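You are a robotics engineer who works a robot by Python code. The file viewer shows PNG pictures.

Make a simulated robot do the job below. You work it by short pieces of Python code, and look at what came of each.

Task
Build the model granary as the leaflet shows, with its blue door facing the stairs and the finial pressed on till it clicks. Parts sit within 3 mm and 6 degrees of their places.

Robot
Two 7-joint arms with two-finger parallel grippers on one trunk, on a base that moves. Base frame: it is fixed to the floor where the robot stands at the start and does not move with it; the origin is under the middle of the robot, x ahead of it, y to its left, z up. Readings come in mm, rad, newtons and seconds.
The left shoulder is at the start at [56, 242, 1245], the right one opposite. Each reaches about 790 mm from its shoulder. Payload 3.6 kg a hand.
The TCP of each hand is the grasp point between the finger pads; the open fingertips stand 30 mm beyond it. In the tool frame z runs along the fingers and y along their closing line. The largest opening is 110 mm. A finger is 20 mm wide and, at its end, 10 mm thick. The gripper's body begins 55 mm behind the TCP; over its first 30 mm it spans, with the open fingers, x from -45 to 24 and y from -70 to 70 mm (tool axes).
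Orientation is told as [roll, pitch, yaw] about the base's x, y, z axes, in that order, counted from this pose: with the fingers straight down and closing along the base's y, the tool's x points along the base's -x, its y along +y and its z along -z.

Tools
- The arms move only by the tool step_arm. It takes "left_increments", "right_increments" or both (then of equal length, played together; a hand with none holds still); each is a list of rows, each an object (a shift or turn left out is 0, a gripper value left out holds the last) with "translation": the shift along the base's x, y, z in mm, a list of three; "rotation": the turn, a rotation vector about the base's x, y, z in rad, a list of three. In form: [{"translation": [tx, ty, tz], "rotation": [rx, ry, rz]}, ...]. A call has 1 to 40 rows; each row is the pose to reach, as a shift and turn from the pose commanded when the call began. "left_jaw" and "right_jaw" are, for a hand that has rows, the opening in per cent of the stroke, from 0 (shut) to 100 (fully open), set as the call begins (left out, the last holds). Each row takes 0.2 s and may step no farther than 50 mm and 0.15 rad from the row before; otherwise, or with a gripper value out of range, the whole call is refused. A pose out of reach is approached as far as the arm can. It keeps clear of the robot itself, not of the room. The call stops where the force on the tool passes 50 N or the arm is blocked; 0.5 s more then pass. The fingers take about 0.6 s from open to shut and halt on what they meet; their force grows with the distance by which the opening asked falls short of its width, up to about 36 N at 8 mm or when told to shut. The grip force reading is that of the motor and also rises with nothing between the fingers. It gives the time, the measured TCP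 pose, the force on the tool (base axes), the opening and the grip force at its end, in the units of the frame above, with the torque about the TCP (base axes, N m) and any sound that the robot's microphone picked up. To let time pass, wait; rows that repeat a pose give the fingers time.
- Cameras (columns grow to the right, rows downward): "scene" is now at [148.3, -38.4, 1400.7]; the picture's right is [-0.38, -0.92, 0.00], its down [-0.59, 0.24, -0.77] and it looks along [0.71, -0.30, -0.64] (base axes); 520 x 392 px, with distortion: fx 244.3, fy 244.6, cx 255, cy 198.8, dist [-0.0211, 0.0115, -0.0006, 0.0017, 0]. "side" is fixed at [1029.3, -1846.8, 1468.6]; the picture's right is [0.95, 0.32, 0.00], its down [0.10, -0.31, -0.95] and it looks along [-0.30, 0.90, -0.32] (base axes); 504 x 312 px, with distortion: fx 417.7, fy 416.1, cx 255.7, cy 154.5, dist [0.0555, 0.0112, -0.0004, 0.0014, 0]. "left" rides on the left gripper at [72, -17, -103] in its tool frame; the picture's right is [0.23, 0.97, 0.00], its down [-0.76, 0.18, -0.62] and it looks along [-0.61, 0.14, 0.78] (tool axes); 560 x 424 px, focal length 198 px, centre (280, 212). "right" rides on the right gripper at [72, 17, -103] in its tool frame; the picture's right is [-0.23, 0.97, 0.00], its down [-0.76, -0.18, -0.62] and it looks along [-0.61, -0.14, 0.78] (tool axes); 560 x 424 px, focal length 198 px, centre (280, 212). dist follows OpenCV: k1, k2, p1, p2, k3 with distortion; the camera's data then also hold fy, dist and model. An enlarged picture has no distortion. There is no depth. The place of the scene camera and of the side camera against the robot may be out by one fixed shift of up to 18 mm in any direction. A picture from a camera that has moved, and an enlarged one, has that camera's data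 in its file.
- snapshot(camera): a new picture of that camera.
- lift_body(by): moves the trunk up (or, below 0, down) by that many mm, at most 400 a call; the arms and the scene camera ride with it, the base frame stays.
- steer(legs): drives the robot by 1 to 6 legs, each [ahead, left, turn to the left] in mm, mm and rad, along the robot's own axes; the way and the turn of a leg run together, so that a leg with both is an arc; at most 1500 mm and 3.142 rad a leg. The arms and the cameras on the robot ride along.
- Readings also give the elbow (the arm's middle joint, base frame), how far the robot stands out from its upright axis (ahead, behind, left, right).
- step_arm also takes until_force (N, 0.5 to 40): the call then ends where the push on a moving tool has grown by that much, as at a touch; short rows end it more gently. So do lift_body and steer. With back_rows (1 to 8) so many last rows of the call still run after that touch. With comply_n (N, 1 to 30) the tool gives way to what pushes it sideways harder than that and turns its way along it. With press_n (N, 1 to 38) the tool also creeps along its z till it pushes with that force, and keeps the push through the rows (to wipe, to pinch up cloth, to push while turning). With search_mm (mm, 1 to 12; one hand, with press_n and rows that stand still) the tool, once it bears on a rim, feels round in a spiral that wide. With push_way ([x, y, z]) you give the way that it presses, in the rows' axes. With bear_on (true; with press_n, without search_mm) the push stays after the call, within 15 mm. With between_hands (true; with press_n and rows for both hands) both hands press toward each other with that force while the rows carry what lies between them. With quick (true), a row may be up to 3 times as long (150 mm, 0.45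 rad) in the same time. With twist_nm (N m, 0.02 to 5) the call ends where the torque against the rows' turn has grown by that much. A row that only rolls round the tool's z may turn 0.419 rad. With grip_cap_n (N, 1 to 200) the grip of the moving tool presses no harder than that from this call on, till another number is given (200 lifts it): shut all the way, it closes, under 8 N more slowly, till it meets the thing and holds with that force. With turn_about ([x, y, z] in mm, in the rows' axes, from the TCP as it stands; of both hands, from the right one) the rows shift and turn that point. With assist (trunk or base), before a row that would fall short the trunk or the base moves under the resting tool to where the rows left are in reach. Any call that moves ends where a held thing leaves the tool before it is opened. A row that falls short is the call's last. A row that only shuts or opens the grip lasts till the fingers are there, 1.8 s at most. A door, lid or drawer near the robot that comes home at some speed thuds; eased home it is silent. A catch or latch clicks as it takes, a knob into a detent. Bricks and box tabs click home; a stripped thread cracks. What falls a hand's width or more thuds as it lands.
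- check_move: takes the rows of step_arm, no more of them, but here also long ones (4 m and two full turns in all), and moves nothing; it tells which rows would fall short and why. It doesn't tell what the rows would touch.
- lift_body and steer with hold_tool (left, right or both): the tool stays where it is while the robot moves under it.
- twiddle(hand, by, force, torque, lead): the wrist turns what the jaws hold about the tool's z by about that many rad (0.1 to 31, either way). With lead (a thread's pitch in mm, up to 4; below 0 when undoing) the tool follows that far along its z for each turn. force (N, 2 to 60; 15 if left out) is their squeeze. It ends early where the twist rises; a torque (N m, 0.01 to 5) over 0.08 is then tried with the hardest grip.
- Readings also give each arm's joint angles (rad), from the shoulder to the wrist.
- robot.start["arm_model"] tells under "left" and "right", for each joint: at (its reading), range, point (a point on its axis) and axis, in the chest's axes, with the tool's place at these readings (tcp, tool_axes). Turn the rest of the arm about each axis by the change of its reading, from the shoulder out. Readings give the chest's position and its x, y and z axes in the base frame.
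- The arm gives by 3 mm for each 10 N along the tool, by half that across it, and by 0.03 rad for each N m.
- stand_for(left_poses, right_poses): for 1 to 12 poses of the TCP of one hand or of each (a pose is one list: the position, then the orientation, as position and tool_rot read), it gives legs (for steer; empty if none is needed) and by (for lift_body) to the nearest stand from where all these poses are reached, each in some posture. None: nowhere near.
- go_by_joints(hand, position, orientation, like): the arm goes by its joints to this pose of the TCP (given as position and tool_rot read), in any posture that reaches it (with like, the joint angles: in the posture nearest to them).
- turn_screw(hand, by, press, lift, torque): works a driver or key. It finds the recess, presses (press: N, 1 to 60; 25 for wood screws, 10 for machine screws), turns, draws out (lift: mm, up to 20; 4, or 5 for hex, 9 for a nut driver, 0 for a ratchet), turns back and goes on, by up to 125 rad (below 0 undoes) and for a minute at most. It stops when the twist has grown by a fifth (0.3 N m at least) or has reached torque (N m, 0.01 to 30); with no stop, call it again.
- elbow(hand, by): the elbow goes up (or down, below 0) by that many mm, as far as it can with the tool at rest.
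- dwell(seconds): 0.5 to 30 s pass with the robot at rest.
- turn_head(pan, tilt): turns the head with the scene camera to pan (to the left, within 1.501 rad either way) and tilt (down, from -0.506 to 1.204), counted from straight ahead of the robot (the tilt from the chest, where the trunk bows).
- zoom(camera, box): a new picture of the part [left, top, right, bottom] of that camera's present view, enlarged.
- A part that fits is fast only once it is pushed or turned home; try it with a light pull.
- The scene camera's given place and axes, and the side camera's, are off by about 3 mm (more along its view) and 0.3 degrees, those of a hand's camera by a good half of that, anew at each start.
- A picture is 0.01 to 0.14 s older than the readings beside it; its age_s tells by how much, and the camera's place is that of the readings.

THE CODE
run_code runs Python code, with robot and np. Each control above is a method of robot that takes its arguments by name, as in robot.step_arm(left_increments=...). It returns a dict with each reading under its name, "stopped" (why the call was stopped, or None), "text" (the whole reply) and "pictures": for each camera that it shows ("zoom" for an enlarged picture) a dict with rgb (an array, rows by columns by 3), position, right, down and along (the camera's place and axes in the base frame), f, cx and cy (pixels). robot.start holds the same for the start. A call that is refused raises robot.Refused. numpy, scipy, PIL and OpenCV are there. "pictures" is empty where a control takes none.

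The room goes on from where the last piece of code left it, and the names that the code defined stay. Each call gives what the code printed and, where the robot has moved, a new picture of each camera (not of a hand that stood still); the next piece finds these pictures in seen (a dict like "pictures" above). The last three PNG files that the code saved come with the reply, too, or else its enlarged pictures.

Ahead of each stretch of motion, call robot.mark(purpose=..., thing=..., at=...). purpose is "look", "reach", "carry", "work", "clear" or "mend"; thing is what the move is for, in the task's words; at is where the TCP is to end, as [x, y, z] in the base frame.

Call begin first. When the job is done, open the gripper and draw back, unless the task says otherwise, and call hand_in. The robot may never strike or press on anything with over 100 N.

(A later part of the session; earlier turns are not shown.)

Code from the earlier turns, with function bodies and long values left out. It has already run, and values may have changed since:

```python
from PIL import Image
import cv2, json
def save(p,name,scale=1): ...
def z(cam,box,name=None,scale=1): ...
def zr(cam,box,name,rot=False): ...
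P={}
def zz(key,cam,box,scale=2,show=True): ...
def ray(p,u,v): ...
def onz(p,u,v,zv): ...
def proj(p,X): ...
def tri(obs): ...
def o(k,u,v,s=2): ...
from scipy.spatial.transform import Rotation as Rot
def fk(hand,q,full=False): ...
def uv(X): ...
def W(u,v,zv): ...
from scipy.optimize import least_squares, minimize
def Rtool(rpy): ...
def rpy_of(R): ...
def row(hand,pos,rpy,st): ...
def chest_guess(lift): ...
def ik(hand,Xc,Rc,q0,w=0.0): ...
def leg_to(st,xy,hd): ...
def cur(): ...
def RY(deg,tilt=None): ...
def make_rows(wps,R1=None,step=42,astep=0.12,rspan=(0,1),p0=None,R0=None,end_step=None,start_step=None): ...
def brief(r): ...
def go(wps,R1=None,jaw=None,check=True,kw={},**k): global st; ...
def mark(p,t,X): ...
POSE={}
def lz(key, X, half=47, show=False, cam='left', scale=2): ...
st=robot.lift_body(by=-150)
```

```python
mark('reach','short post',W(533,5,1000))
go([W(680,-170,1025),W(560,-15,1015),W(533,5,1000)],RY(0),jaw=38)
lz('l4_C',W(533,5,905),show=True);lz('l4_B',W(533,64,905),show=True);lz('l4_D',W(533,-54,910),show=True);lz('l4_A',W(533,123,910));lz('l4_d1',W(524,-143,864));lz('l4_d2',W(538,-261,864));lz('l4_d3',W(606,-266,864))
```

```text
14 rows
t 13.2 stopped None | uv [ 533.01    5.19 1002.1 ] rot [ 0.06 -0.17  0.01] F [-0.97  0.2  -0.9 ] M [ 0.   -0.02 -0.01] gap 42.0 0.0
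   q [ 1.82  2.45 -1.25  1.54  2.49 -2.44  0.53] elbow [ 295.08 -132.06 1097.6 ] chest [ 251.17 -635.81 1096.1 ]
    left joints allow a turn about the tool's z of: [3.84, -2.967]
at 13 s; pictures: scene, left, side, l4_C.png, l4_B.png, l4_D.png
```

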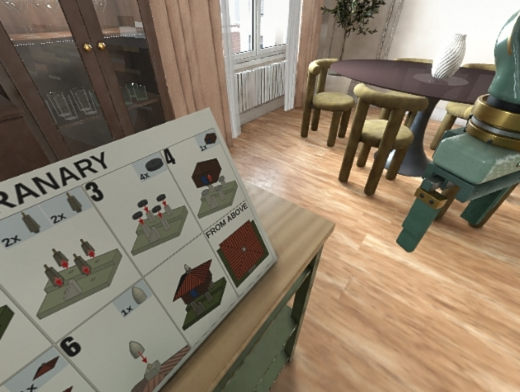

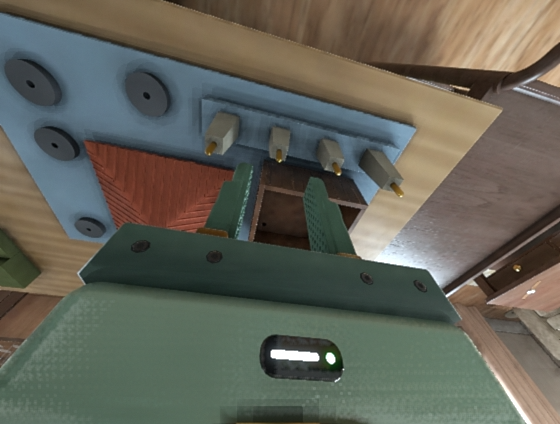

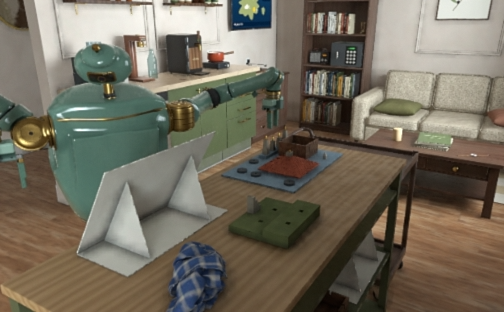

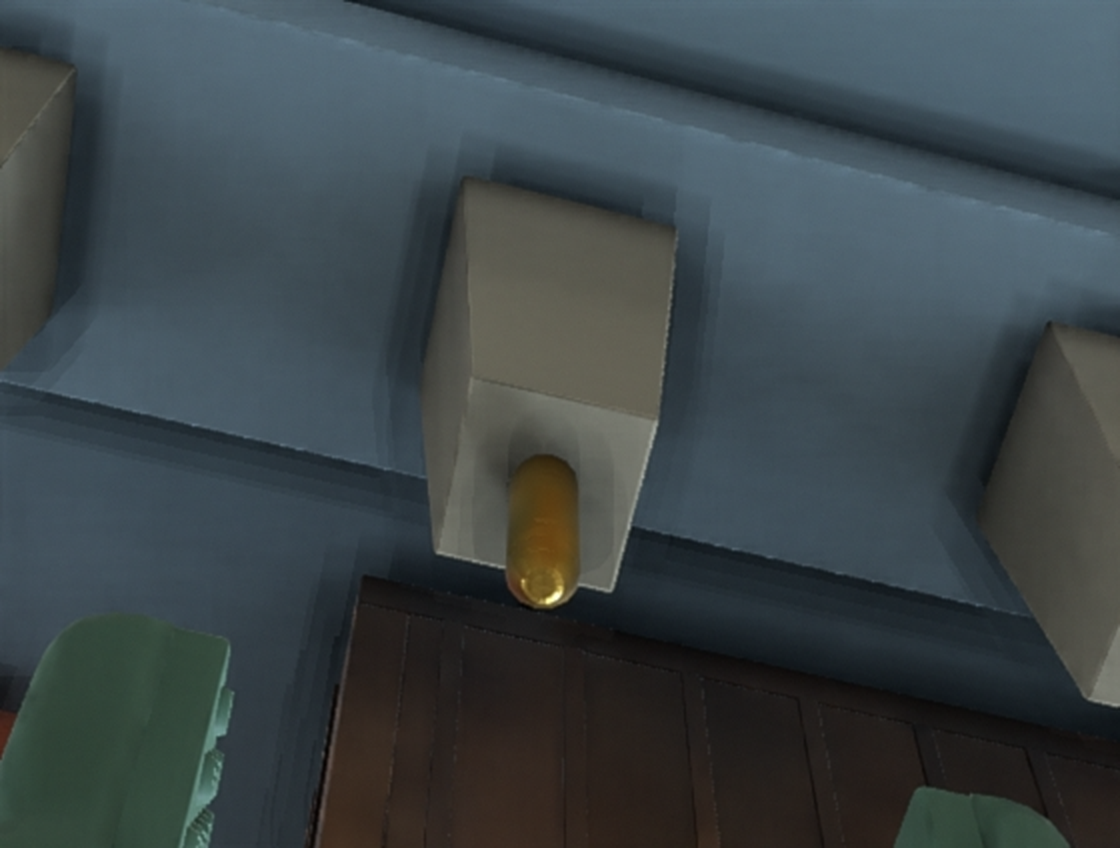

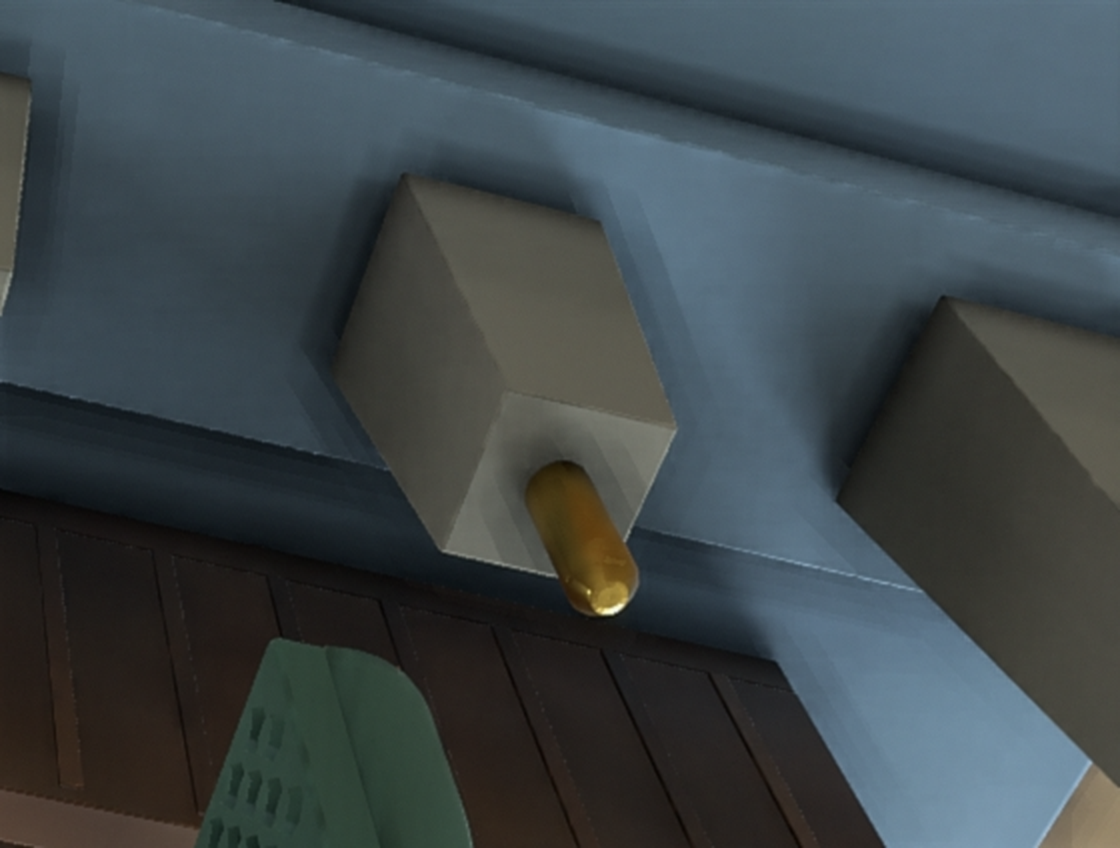

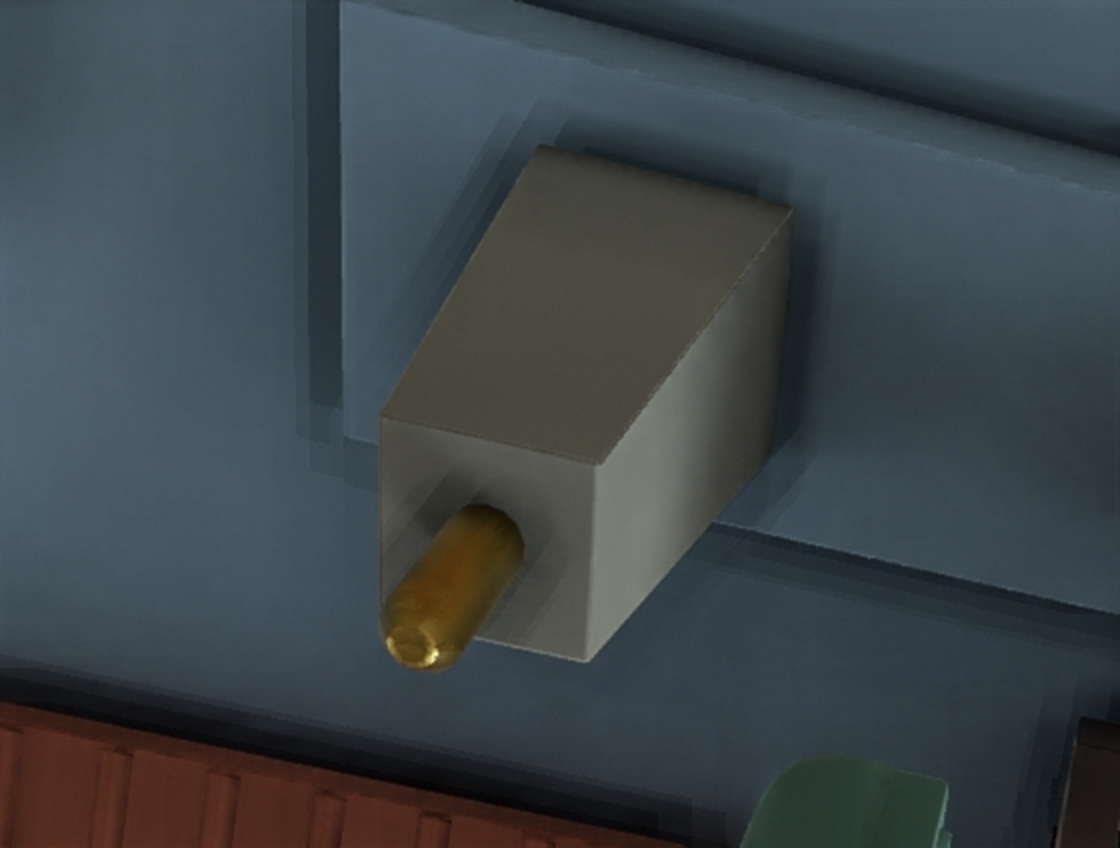

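```python
from scipy import ndimage as ndi
def blob(key,X,rad_mm,frac=0.5,win=2.2,pic=None):
    p=pic or P[key];c=proj(p,X)[0];dep=(np.array(X)-p['position'])@p['along']
    r=rad_mm*p['f']/dep;H,Wd=p['rgb'].shape[:2];R=int(r*win+5*p['f']/dep)
    if not(r*1.3<c[0]<Wd-r*1.3 and r*1.3<c[1]<H-r*1.3): return None
    x0,y0=max(0,int(c[0])-R),max(0,int(c[1])-R)
    g=p['rgb'][y0:int(c[1])+R+1,x0:int(c[0])+R+1].astype(float).mean(2)
    gs=ndi.gaussian_filter(g,max(0.7,r*0.35));iy,ix=np.unravel_index(gs.argmin(),gs.shape)
    yy,xx=np.mgrid[:g.shape[0],:g.shape[1]];d=np.hypot(yy-iy,xx-ix)
    bg=np.median(g[(d>r*1.7)&(d<r*2.3)]);lo=gs.min()
    g1=ndi.gaussian_filter(g,0.7);m=g1<lo+(bg-lo)*frac
    lab,n=ndi.label(m);m=ndi.binary_fill_holes(lab==lab[iy,ix])
    return float(xx[m].mean()+x0),float(yy[m].mean()+y0),float(np.sqrt(m.sum()/np.pi)/(p['f']/dep))
L0=dict(d1=W(524,-143.5,864),d2=W(538,-260.7,864),d3=W(606,-265.7,864),d4=W(758,-276,864),
        hNL=W(830,-516.5,869.5),hNR=W(831.5,-606.5,869.5),hFL=W(920,-515,887.5),hFR=W(921.5,-605,887.5))
OBS=[];tiles=[]
def tile(p,u,v,r=24,label=''):
    a=cv2.getRectSubPix(p['rgb'],(2*r+1,2*r+1),(u,v));a=np.clip(a.astype(float)*2,0,255).astype(np.uint8)
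    a=cv2.resize(a,(123,123),interpolation=cv2.INTER_CUBIC);cv2.drawMarker(a,(61,61),(255,0,0),cv2.MARKER_CROSS,9,1)
    cv2.putText(a,label,(1,10),0,0.36,(255,255,0),1);return a
def sheet(ts,name,n=8):
    ts=list(ts)
    while len(ts)%n: ts.append(np.zeros_like(ts[0]))
    Image.fromarray(np.vstack([np.hstack(ts[i:i+n]) for i in range(0,len(ts),n)])).save(name)
cand=[]
for key in ['s0_m2','s0_m3','s0_base','l0_m2','l0_m3','l0_b','r0_m1','r0_mat','sd0_m2','sd0_b','l1_b','l1_m','l2_b','l2_d3','l2_d4','l3_b','l3_d4','l4_d1','l4_d2','l4_d3']:
    for nm,X in L0.items():
        if (X-P[key]['position'])@P[key]['along']<20: continue
        b=blob(key,X,3.2 if nm[0]=='d' else 7.5,0.5 if nm[0]=='d' else 0.72,win=1.2)
        if b: cand.append((key,nm,b));tiles.append(tile(P[key],b[0],b[1],34,f'{len(cand)-1} {key} {nm}'))
for i,c in enumerate(cand): print(i,c[0],c[1],np.array(c[2]),np.array(c[2][:2])-proj(P[c[0]],L0[c[1]])[0])
sheet(tiles,'a.png')
```

```text
0 s0_m2 d1 [254.32 216.99   3.27] [ 3.01 -7.76]
1 s0_m2 d2 [491.29 150.78   3.25] [  0.1  -11.44]
2 s0_m2 d3 [448.5   42.     3.08] [  0.58 -10.05]
3 s0_m3 d3 [269.23 310.63   3.04] [  0.6  -10.02]
4 s0_m3 d4 [190.72 117.32   2.86] [ 0.71 -7.08]
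5 s0_base hNL [191.1  208.66   6.02] [-0.29 -1.52]
6 s0_base hNR [314.77 182.04   4.89] [ 11.52 -14.73]
7 s0_base hFL [138.11 124.2    5.83] [-0.42 -1.15]
8 s0_base hFR [243.85 112.92   5.81] [-0.84 -0.92]
9 l0_m2 d1 [450.88 225.97   3.76] [ 4.85 10.57]
10 l0_m2 d2 [117.3  115.35   3.08] [11.15 17.74]
11 l0_m2 d3 [108.96 289.16   3.43] [ 9.95 14.7 ]
12 l0_m3 d4 [156.42 295.48   3.33] [8.21 8.23]
13 l0_b d4 [554.39 246.62   3.1 ] [6.3  6.51]
14 l0_b hNL [ 48.32 177.21   6.54] [13.69  2.46]
15 l0_b hFL [ 70.12 327.55   6.26] [12.14  0.35]
16 r0_m1 d1 [461.05 115.42   3.35] [-3.   -1.34]
17 r0_m1 d2 [164.77 154.64   3.28] [0.99 3.11]
18 r0_m1 d3 [152.46 293.2    3.13] [0.05 0.87]
19 r0_mat d1 [314.61 120.91   3.19] [-2.1  -1.06]
20 r0_mat d2 [139.07 144.12   3.12] [0.45 1.53]
21 r0_mat d3 [131.78 226.24   2.92] [-0.1   0.15]
22 r0_mat d4 [121.   368.86   2.63] [-0.22 -1.74]
23 sd0_m2 d1 [205.59  74.34   4.18] [ 0.26 10.11]
24 sd0_m2 d2 [131.86 116.69   2.25] [-0.48 -1.3 ]
25 sd0_m2 d3 [214.86 138.59   2.26] [ 0.27 -0.87]
26 sd0_m2 d4 [415.07 190.8    2.35] [1.76 0.08]
27 sd0_b hNL [255.95 117.46   5.44] [-1.58  0.63]
28 sd0_b hNR [172.27 187.3    5.52] [-1.66  1.27]
29 sd0_b hFL [413.16 125.6    5.49] [-0.14  0.75]
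30 sd0_b hFR [335.24 198.98   5.64] [-0.52  1.66]
31 l1_b hNL [287.9  150.08   7.14] [-14.16  -0.97]
32 l1_b hNR [100.67 194.58   7.09] [-11.28  -1.78]
33 l1_b hFL [291.85 310.02   6.75] [-13.52  -2.92]
34 l1_b hFR [137.4  353.07   7.94] [10.35  1.74]
35 l1_m d3 [515.38 160.88   1.24] [9.69 9.15]
36 l1_m d4 [401.2 353.6   1.2] [-9.67  3.41]
37 l2_b hNL [424.12 102.     7.75] [-1.11  2.33]
38 l2_b hNR [145.6   40.89   7.89] [5.29 4.05]
39 l2_b hFL [406.04 364.82   7.21] [-0.65 -2.87]
40 l2_b hFR [153.09 316.33   7.35] [ 4.35 -2.16]
41 l2_d3 d3 [250.7   81.87   2.11] [-30.21  25.97]
42 l2_d4 d4 [259.73 223.98   3.29] [-20.5   11.93]
43 l3_b hNL [409.62 165.04   8.85] [ 0.18 13.12]
44 l3_b hNR [160.07 104.76   7.51] [13.33  4.65]
45 l3_b hFL [409.13 363.95   6.68] [ 3.06 -3.98]
46 l3_b hFR [179.48 357.92   7.14] [ 0.68 26.31]
47 l3_d4 d4 [247.56 229.53   2.31] [-32.67  17.35]
48 l4_d1 d1 [294.45 234.24   3.72] [17.75 22.98]
49 l4_d2 d2 [169.37 246.7    2.18] [43.6  34.34]
50 l4_d3 d3 [313.22 229.83   2.81] [31.72 17.46]
at 13 s; pictures: a.png
```

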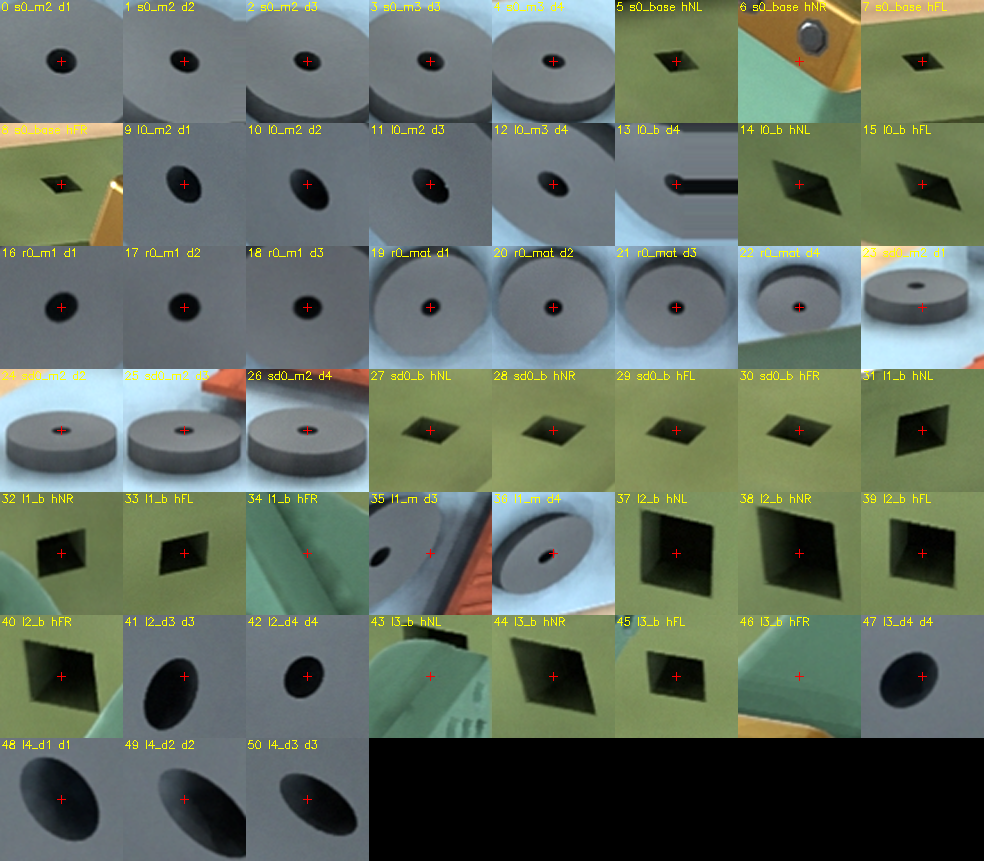

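```python
def blob2(p,u,v,r,frac=0.7):
    g=ndi.gaussian_filter(p['rgb'].astype(float).mean(2),0.8);yy,xx=np.mgrid[:g.shape[0],:g.shape[1]]
    for it in range(3):
        d=np.hypot(yy-v,xx-u);bg=np.median(g[(d>r*1.8)&(d<r*2.3)]);ins=d<r*1.2;lo=g[ins].min()
        m=(g<lo+(bg-lo)*frac)&(d<r*2.2);lab,n=ndi.label(m);k=np.where(ins,g,1e9).argmin()
        m=ndi.binary_fill_holes(lab==lab.ravel()[k]);u,v=xx[m].mean(),yy[m].mean()
    return float(u),float(v)
bad={6,13,34,43,46};OBS=[];tiles=[]
fix={23:(202,63),35:(487,163),36:(397,356)}
for i,(key,nm,b) in enumerate(cand):
    if i in bad: continue
    p=P[key];dep=(L0[nm]-p['position'])@p['along'];r=(3.3 if nm[0]=='d' else 7.5)*p['f']/dep
    u,v=fix.get(i,b[:2])
    if key.startswith('sd0_m'): r*=0.6
    if i in(35,36,41,47,48,49,50,42,23) : u,v=blob2(p,u,v,r*(1.2 if i in(49,50) else 1),0.8 if i>46 else 0.6)
    OBS.append((key,nm,u,v));tiles.append(tile(p,u,v,max(20,int(r*2)),f'{i} {key} {nm}'))
sheet(tiles,'a.png')
for k in ['l0_m1','s0_m1']: save(P[k],k+'.png',2)
```

```text
at 13 s; pictures: a.png, l0_m1.png, s0_m1.png
```

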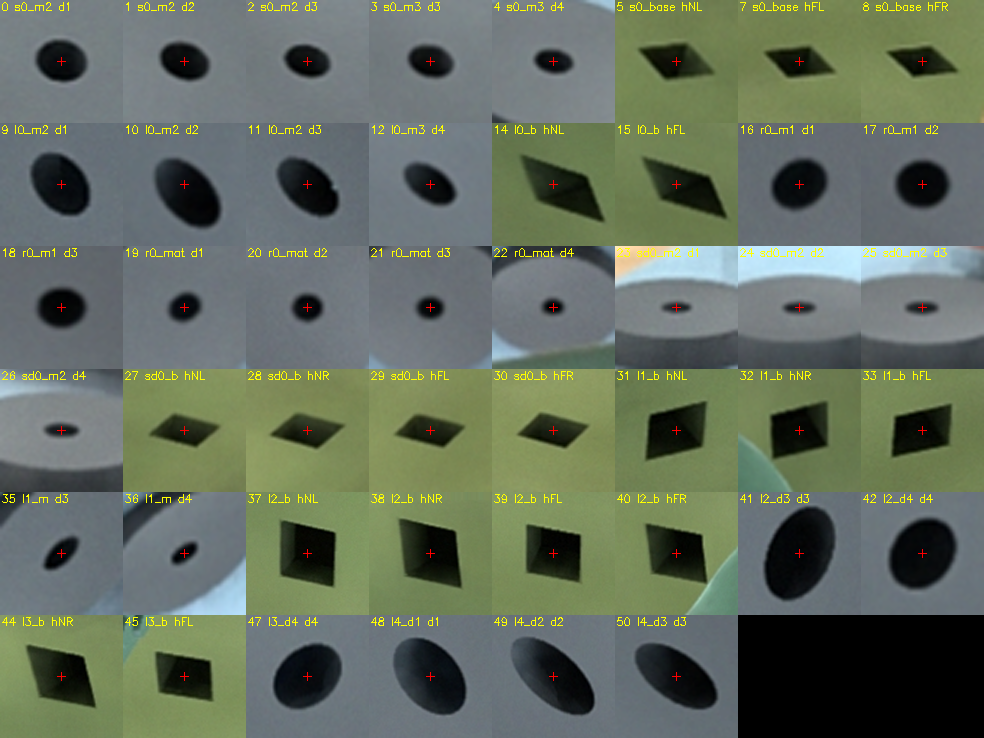

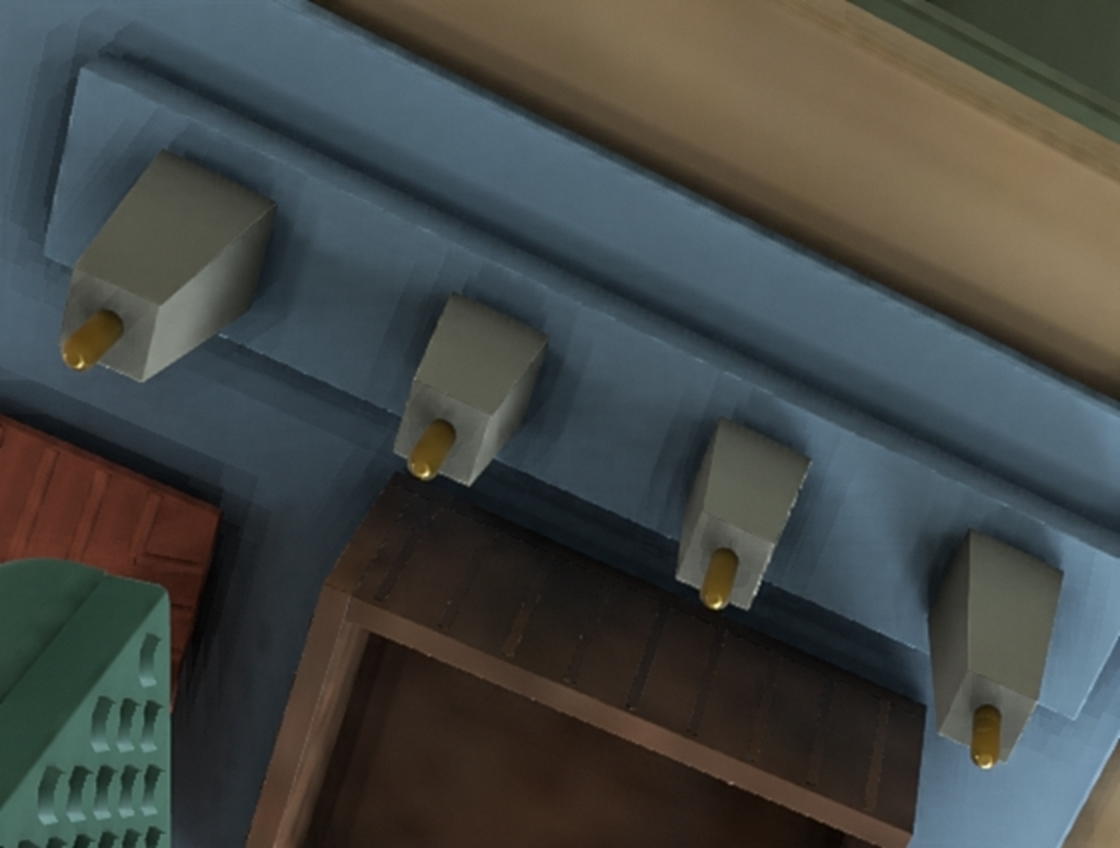

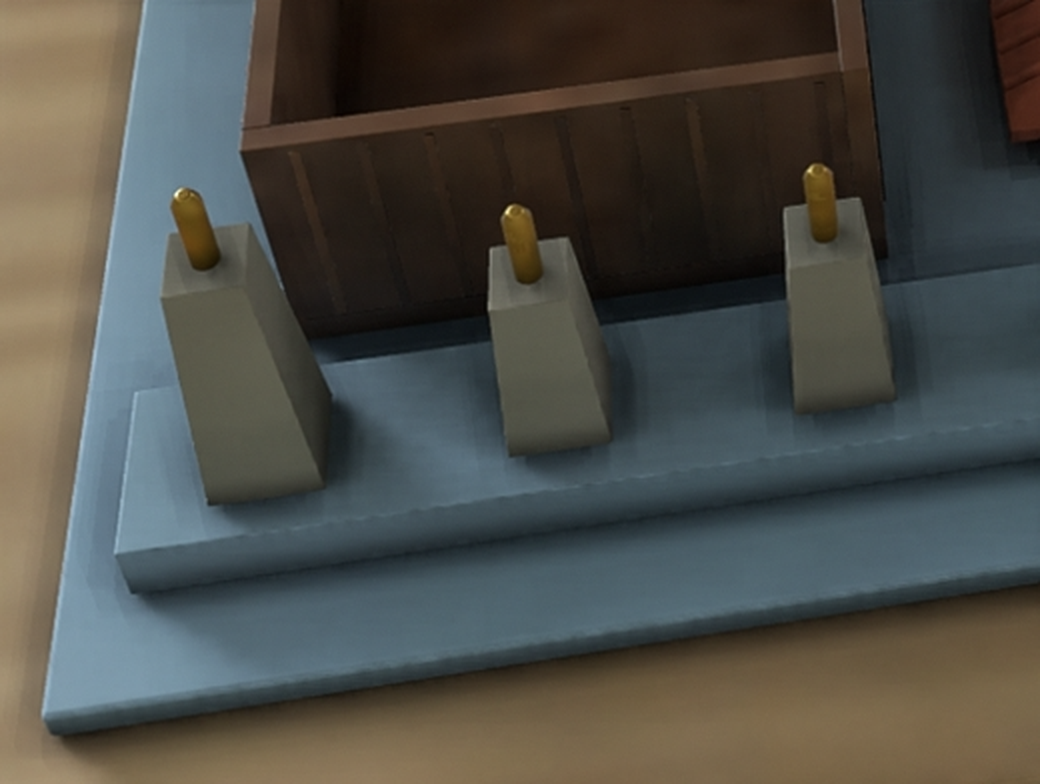

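```python
def add(key,pre,s=2,**d):
    for nm,(u,v) in d.items():
        OBS[:]=[x for x in OBS if not(x[0]==key and x[1]==pre+nm)]
        OBS.append((key,pre+nm,(u+.5)/s-.5,(v+.5)/s-.5))
add('l4_C','C',bnr=(465,178),bnl=(677,228),tnr=(472,378),tnl=(657,420),tfr=(437,553),tfl=(611,591),tip=(541,586))
add('l4_B','B',bnr=(405,174),bnl=(601,222),tnr=(506,391),tnl=(677,429),tfr=(443,551),tip=(606,597))
add('l4_D','D',bnr=(539,146),bnl=(793,209),tnr=(381,416),tnl=(598,463),tfl=(589,662),tip=(412,647))
add('l0_m1','D',bnr=(163,151),bnl=(276,204),tnr=(75,270),tnl=(159,306),tfl=(143,381),tip=(76,358))
add('l0_m1','C',bnr=(453,294),bnl=(547,338),tnr=(414,382),tnl=(491,417),tfl=(470,486),tfr=(394,452),tip=(422,468))
add('l0_m1','B',bnr=(720,420),bnl=(810,461),tnr=(703,514),tnl=(776,546),tfr=(677,579),tfl=(748,610),tip=(714,598))
add('l0_m1','A',bnr=(971,531),bnl=(1063,573),tnr=(970,671),tnl=(1037,702),tip=(985,759))
add('s0_m1','A',tnl=(162,298),tnr=(246,286),bnl=(208,504),bnr=(322,487),tip=(185,195))
add('s0_m1','B',tnl=(490,309),tnr=(572,299),tfr=(569,237),tfl=(491,247),bnl=(510,456),bnr=(610,441),tip=(515,211))
add('s0_m1','C',tnl=(787,266),tnr=(867,257),tfl=(784,207),tfr=(860,198),bnl=(797,412),bnr=(895,399),tip=(817,170))
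add('side_mat','',Atip=(544,51),Btip=(498,101),Ctip=(448,127),Dtip=(396,121))
def grp(key):
    if key.startswith(('sd','side')): return 'side',None
    if key[0]=='s': return 'scene',None
    if key[0]=='r': return 'right',None
    return 'left',key.split('_')[0]
def corr(p,c,g=None,dr=None):
    A=np.array([p['right'],p['down'],p['along']],float).T
    U,_,Vt=np.linalg.svd(A);A=U@Vt
    pos=np.array(p['position'],float)+A@c[:3];A=A@Rot.from_rotvec(c[3:]*1e-3).as_matrix()
    if g is not None: pos=pos+g[:3];A=Rot.from_rotvec(g[3:]*1e-3).as_matrix()@A
    if dr is not None:
        Rz=Rot.from_euler('z',dr[2]*1e-3).as_matrix();pos=Rz@pos+[dr[0],dr[1],0];A=Rz@A
    q=dict(p);q.update(position=pos,right=A[:,0],down=A[:,1],along=A[:,2]);return q
def pj(p,X):
    X=np.atleast_2d(X)-p['position'];zc=X@p['along']
    return np.stack([p['cx']+p['f']*(X@p['right'])/zc,p['cy']+p.get('fy',p['f'])*(X@p['down'])/zc],1)
CAL={}
def bundle(verbose=True):
    global LM
    names=sorted({x[1] for x in OBS if sum(y[1]==x[1] for y in OBS)>1});obs=[x for x in OBS if x[1] in names]
    X0=np.array([tri([(P[k],u,v) for k,n,u,v in obs if n==nm])[0] for nm in names])
    cams=['left','right','scene','side'];views=sorted({grp(x[0])[1] for x in obs}-{None});keys=sorted({x[0] for x in obs})
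    pri=dict(left=[1.7]*3+[3]*3,right=[1.7]*3+[3]*3,scene=[8]*3+[5]*3,side=[8]*3+[5]*3)
    sig=np.r_[np.concatenate([pri[c] for c in cams]),np.tile([0.3]*3+[0.7]*3,len(views)),[2,2,3]]
    by={k:(np.array([names.index(x[1]) for x in obs if x[0]==k]),np.array([x[2:] for x in obs if x[0]==k])) for k in keys}
    def cam(k,x):
        c,vw=grp(k);i=cams.index(c);g=None if vw is None else x[24+6*views.index(vw):][:6]
        return corr(P[k],x[6*i:6*i+6],g,x[len(sig)-3:len(sig)] if (vw=='l0' or c in('scene','right')) else None)
    def f(x):
        X=x[len(sig):].reshape(-1,3)
        return np.concatenate([x[:len(sig)]/sig]+[((pj(cam(k,x),X[by[k][0]])-by[k][1])/0.6).ravel() for k in keys])
    r=least_squares(f,np.r_[np.zeros(len(sig)),X0.ravel()],loss='soft_l1',f_scale=2.0);x=r.x
    sd=np.sqrt(np.diag(np.linalg.inv(r.jac.T@r.jac)))
    for i,c in enumerate(cams): CAL[c]=x[6*i:6*i+6];print(c,CAL[c],sd[6*i:6*i+6])
    for i,c in enumerate(views): print(c,x[24+6*i:30+6*i])
    print('drive',x[len(sig)-3:len(sig)]);X=x[len(sig):].reshape(-1,3);LM=dict(zip(names,X))
    print({k:round(float(np.sqrt(((pj(cam(k,x),X[by[k][0]])-by[k][1])**2).mean())),2) for k in keys})
    if verbose:
        for n,XX,s in zip(names,X,sd[len(sig):].reshape(-1,3)): print(n,uv(XX),s)
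bundle()
```

```text
left [ 0.06  0.07 -1.42 -0.7   1.06  1.37] [1.13 1.24 1.3  1.57 0.89 0.84]
right [-0.01  0.41  0.56 -1.2   0.34  0.47] [1.29 1.32 1.31 2.29 2.33 1.89]
scene [-3.33  8.36  4.95  4.54  1.44  2.94] [1.5  1.68 1.35 1.94 1.69 1.52]
side [-2.02  9.09  6.12  0.19  3.99 -2.17] [2.56 3.01 3.32 1.6  1.3  2.62]
l0 [-0.03 -0.05 -0.04  1.08  0.83  0.16]
l1 [-0.   -0.   -0.13 -0.24  0.33 -0.05]
l2 [ 0.5  -0.05  0.13 -0.02 -1.24 -0.39]
l3 [-0.37  0.    0.24 -0.08  0.32 -0.06]
l4 [-0.05  0.1  -0.15 -0.48 -0.09  0.31]
drive [-0.25 -2.37  0.77]
{'l0_b': 0.25, 'l0_m1': 0.47, 'l0_m2': 0.65, 'l0_m3': 0.73, 'l1_b': 0.16, 'l1_m': 0.13, 'l2_b': 0.07, 'l2_d3': 0.08, 'l2_d4': 0.41, 'l3_b': 0.18, 'l3_d4': 0.22, 'l4_B': 0.18, 'l4_C': 0.21, 'l4_D': 0.15, 'l4_d1': 0.09, 'l4_d2': 0.22, 'l4_d3': 0.19, 'r0_m1': 0.21, 'r0_mat': 0.19, 's0_base': 0.12, 's0_m1': 0.41, 's0_m2': 0.21, 's0_m3': 0.27, 'sd0_b': 0.14, 'sd0_m2': 0.2, 'side_mat': 0.34}
Abnl [524.58 136.39 865.86] [1.33 1.19 2.02]
Abnr [525.06 113.68 865.06] [1.31 1.18 1.99]
Atip [536.34 124.47 948.09] [1.2  1.2  1.61]
Atnl [529.1  132.51 927.85] [1.32 1.2  1.85]
Atnr [528.93 116.89 928.03] [1.31 1.19 1.85]
Bbnl [525.89  75.4  865.03] [1.13 1.16 1.6 ]
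Bbnr [526.02  54.5  864.6 ] [1.13 1.15 1.62]
Btfl [543.86  72.52 910.98] [1.31 1.17 1.86]
Btfr [544.32  56.97 910.27] [1.15 1.16 1.57]
Btip [536.77  64.67 929.7 ] [1.13 1.17 1.51]
Btnl [528.9   72.73 910.07] [1.13 1.17 1.54]
Btnr [529.16  57.   909.58] [1.14 1.16 1.56]
Cbnl [525.25  15.37 866.06] [1.13 1.14 1.66]
Cbnr [525.89  -5.56 864.28] [1.13 1.14 1.65]
Ctfl [544.2   12.64 909.87] [1.16 1.15 1.65]
Ctfr [544.43  -2.93 909.29] [1.17 1.14 1.67]
Ctip [536.62   4.69 929.3 ] [1.13 1.14 1.53]
Ctnl [528.32  12.63 910.83] [1.14 1.14 1.6 ]
Ctnr [528.78  -3.09 909.64] [1.14 1.14 1.62]
Dbnl [523.84 -43.07 866.63] [1.29 1.26 3.14]
Dbnr [523.6  -66.17 867.18] [1.26 1.37 3.1 ]
Dtfl [536.73 -44.3  942.86] [ 5.76  4.17 13.57]
Dtip [535.98 -55.19 947.86] [1.12 1.15 1.56]
Dtnl [524.56 -45.55 937.23] [2.45 2.13 6.73]
Dtnr [525.91 -61.19 934.16] [1.63 1.8  4.17]
d1 [ 528.22 -144.79  857.67] [1.1  1.12 1.41]
d2 [ 544.52 -262.05  857.22] [1.11 1.11 1.45]
d3 [ 612.71 -267.37  857.44] [1.12 1.12 1.43]
d4 [ 765.05 -277.88  857.2 ] [1.18 1.17 1.45]
hFL [ 924.   -516.68  880.17] [1.33 1.24 1.5 ]
hFR [ 925.44 -606.82  879.85] [1.36 1.28 1.53]
hNL [ 833.84 -518.09  862.09] [1.27 1.2  1.48]
hNR [ 835.44 -608.1   861.68] [1.29 1.23 1.5 ]
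at 13 s; pictures: none, as the robot has not moved
```

```python
def C(key):
    c,_=grp(key);return corr(P[key],CAL[c])
def jaw(pc,n=1,**kw):
    global st
    st=robot.step_arm(left_increments=[dict(translation=[0,0,0],rotation=[0,0,0])]*n,left_jaw=pc,**kw);brief(st);return st
G=W(536.5,4.8,918)
mark('reach','short post',G)
go([W(536.5,4.8,965),G],RY(0.3),step=30,end_step=5)
lz('l5_C',W(536,5,895),half=60,show=True)
```

```text
5 rows
t 14.7 stopped None | uv [536.45   3.08 916.1 ] rot [-0.29  0.23  0.53] F [-0.08 -0.12 -0.6 ] M [0.01 0.01 0.01] gap 42.0 0.2
   q [ 2.09  2.47 -1.45  1.58  2.24 -2.37  0.47] elbow [ 294.55 -138.02 1031.4 ] chest [ 250.58 -634.09 1093.8 ]
    left joints allow a turn about the tool's z of: [3.665, -3.491]
at 15 s; pictures: scene, left, side, l5_C.png
```

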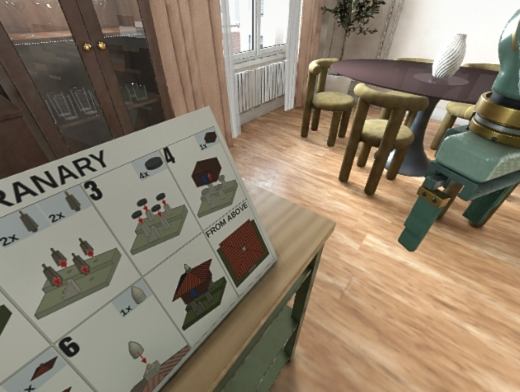

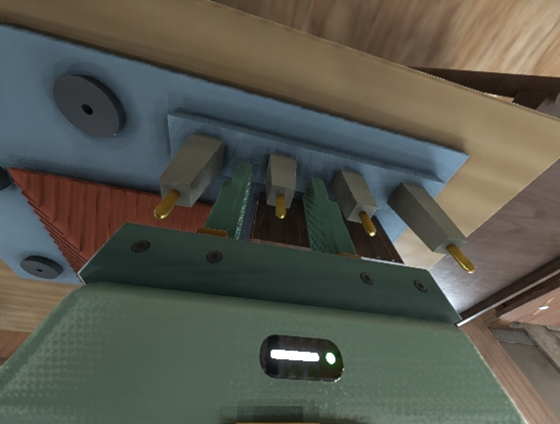

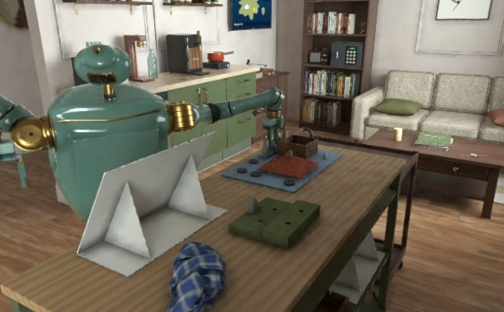

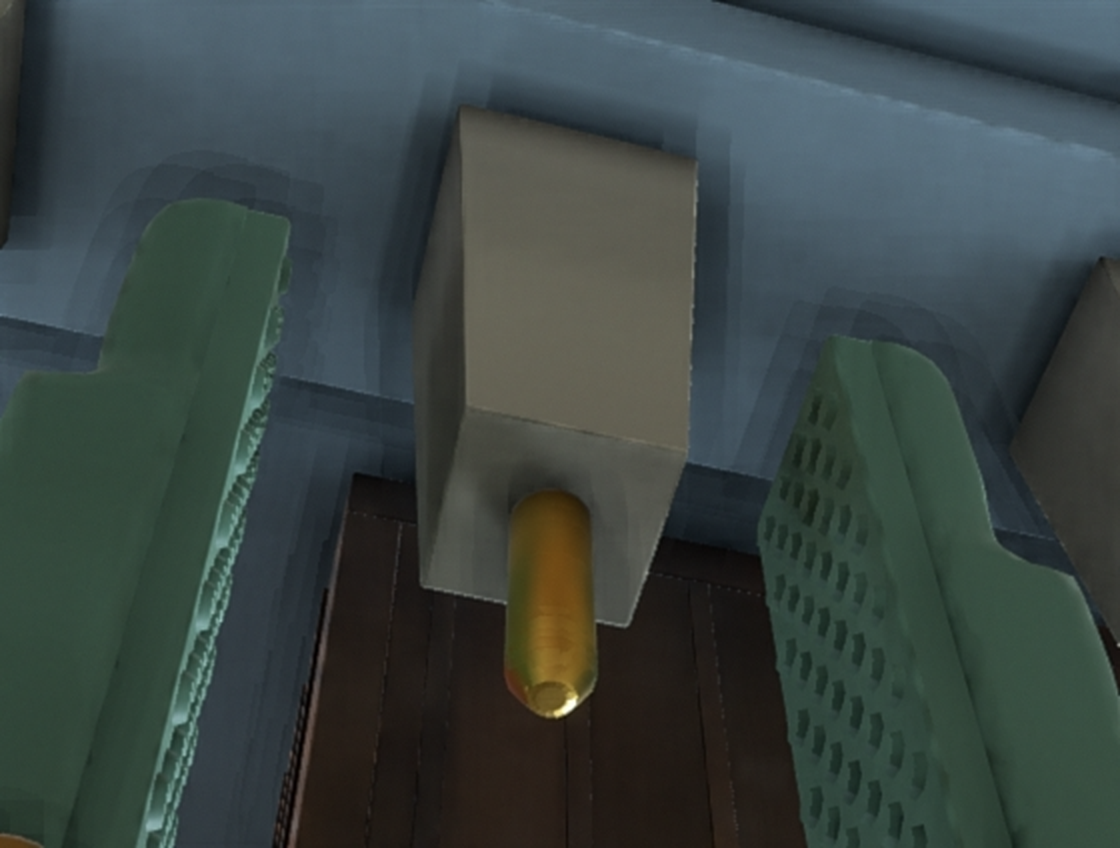

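```python
add('l5_C','C',bnr=(460,107),bnl=(697,161),tnr=(467,407),tnl=(689,451),tfr=(420,586),tfl=(629,627),tip=(551,697))
p=C('l5_C')
for k,n,u,v in OBS:
    if k=='l5_C': print(n,uv(onz(p,u,v,LM[n][2])-LM[n]))
T,R=cur()
def tool_ray(p,u,v,pose,s=2):
    T,R=pose;o_,d=ray(p,(u+.5)/s-.5,(v+.5)/s-.5);return R.T@(o_-T),R.T@d
def tool_z(p,u,v,zt,pose,s=2):
    o_,d=tool_ray(p,u,v,pose,s);return o_+d*(zt-o_[2])/d[2]
for zt in (28,29,30,31): print(zt,tool_z(p,290,220,zt,cur()),tool_z(p,831,336,zt,cur()),tool_z(p,760,535,zt,cur()))
print(tool_ray(P['l5_C'],0,0,cur())[0],tool_ray(P['l4_C'],0,0,POSE['l4_C'])[0],tool_ray(P['l2_b'],0,0,POSE['l2_b'])[0])
```

```text
Cbnr [-0.74 -0.58  0.  ]
Cbnl [-0.91 -0.6   0.  ]
Ctnr [-1.21 -0.37  0.  ]
Ctnl [-1.63 -0.72  0.  ]
Ctfr [-1.1  -0.69  0.  ]
Ctfl [-1.26 -0.53  0.  ]
Ctip [-1.33 -0.43  0.  ]
28 [  9.24 -20.82  28.  ] [ 9.03 22.32 28.  ] [-10.56  22.52  28.  ]
29 [  8.75 -20.85  29.  ] [ 8.54 22.62 29.  ] [-11.2   22.82  29.  ]
30 [  8.25 -20.89  30.  ] [ 8.05 22.91 30.  ] [-11.84  23.12  30.  ]
31 [  7.76 -20.92  31.  ] [ 7.56 23.21 31.  ] [-12.48  23.41  31.  ]
[  72.42  -16.19 -101.13] [  71.42  -17.32 -101.73] [  73.19  -16.4  -102.65]
at 15 s; pictures: none, as the robot has not moved
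```

```python
for i in range(3):
    r=robot.snapshot(camera='left');print([k for k in r.keys()],r['text'][:300]);p=r['pictures']['left'];print(p['position'],np.array(p['along'])*100)
print(st['left_position'],st['left_tool_rot'],P['l5_C']['position'])
```

```text
['stopped', 'text', 'taken', 'pictures'] taken
[ 450.7 -113.5 1017.6] [ 62.03   1.03 -78.42]
['stopped', 'text', 'taken', 'pictures'] taken
[ 450.7 -113.5 1017.6] [ 62.03   1.03 -78.42]
['stopped', 'text', 'taken', 'pictures'] taken
[ 450.7 -113.5 1017.6] [ 62.03   1.03 -78.42]
[524.4, -113.1, 916.1] [-0.005, 0.004, -0.209] [ 450.7 -113.5 1017.6]
at 15 s; pictures: none, as the robot has not moved
```

```python
jaw(0)
lz('l6_C',W(536,5,895),half=60,show=True)
```

```text
t 15.2 stopped None | uv [537.    2.9 915.6] rot [-0.29  0.34  0.53] F [-0.14  0.17 -0.1 ] M [-0.01  0.04 -0.01] gap 17.2 35.9
   q [ 2.09  2.47 -1.46  1.58  2.24 -2.37  0.47] elbow [ 296.03 -139.13 1030.5 ] chest [ 250.9  -634.13 1093.8 ]
    left joints allow a turn about the tool's z of: [3.665, -3.491]
at 15 s; pictures: scene, left, side, l6_C.png
```

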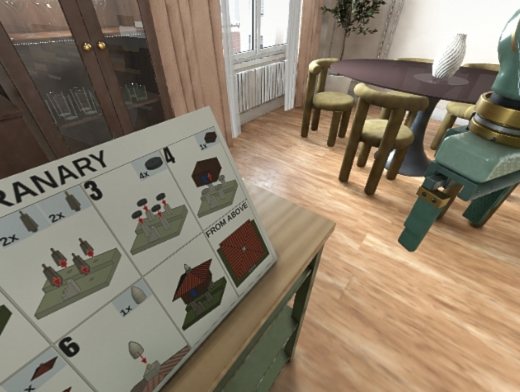

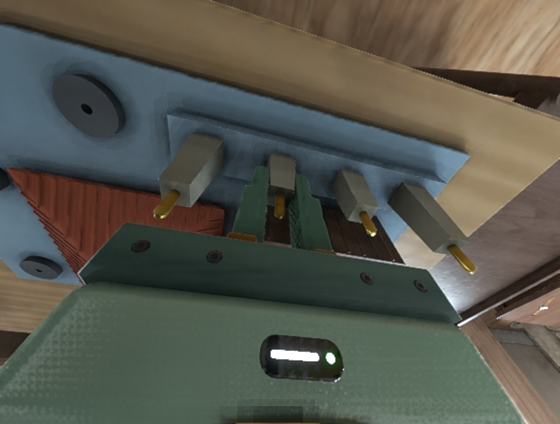

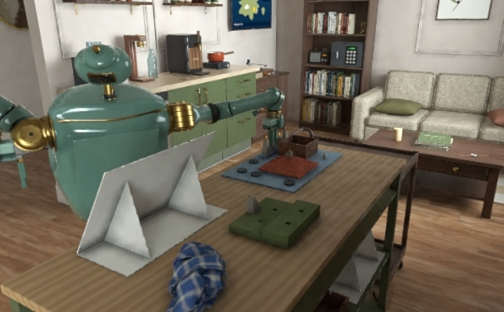

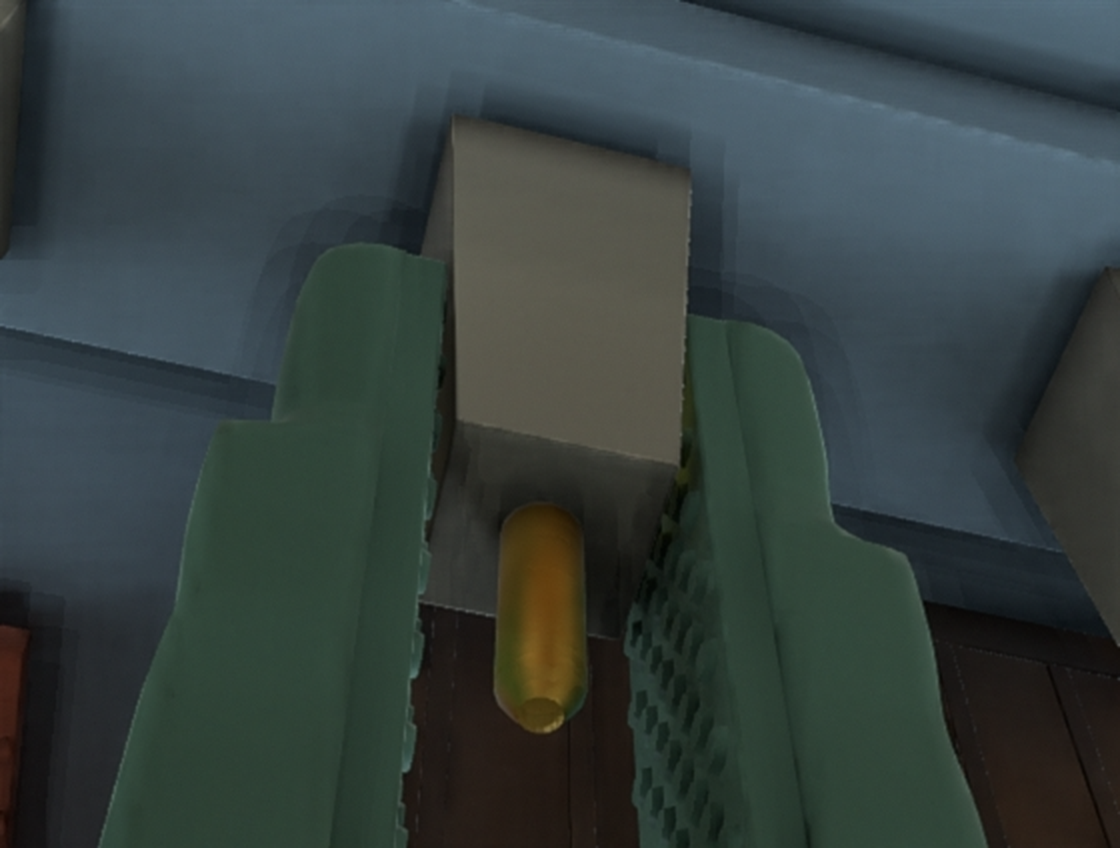

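```python
T,_=cur();t=uv(T)
mark('carry','short post',W(925.4,-607.5,931))
go([W(t[0],t[1],950),W(t[0]+3,t[1]-1,975),W(585,-35,1018),W(710,-230,1025),W(865,-505,1012),W(922,-601,982),W(925.4,-607.5,958)],RY(0.9),end_step=6,start_step=10)
lz('l7_h',W(925,-607,893),half=50,show=True);lz('sd7',W(925,-607,900),half=42,cam='side',show=True)
```

```text
23 rows
t 20.6 stopped None | uv [ 928.03 -607.23  957.5 ] rot [0.29 0.06 0.87] F [ 0.3  -0.44 -0.1 ] M [-0.    0.02  0.01] gap 17.2 36.0
   q [ 1.75  0.54 -1.11  0.8   2.08 -2.31  1.57] elbow [ 698.06 -445.47 1084.  ] chest [ 250.24 -635.3  1095.3 ]
    left joints allow a turn about the tool's z of: [4.712, -1.571]
at 21 s; pictures: scene, left, side, l7_h.png, sd7.png
```

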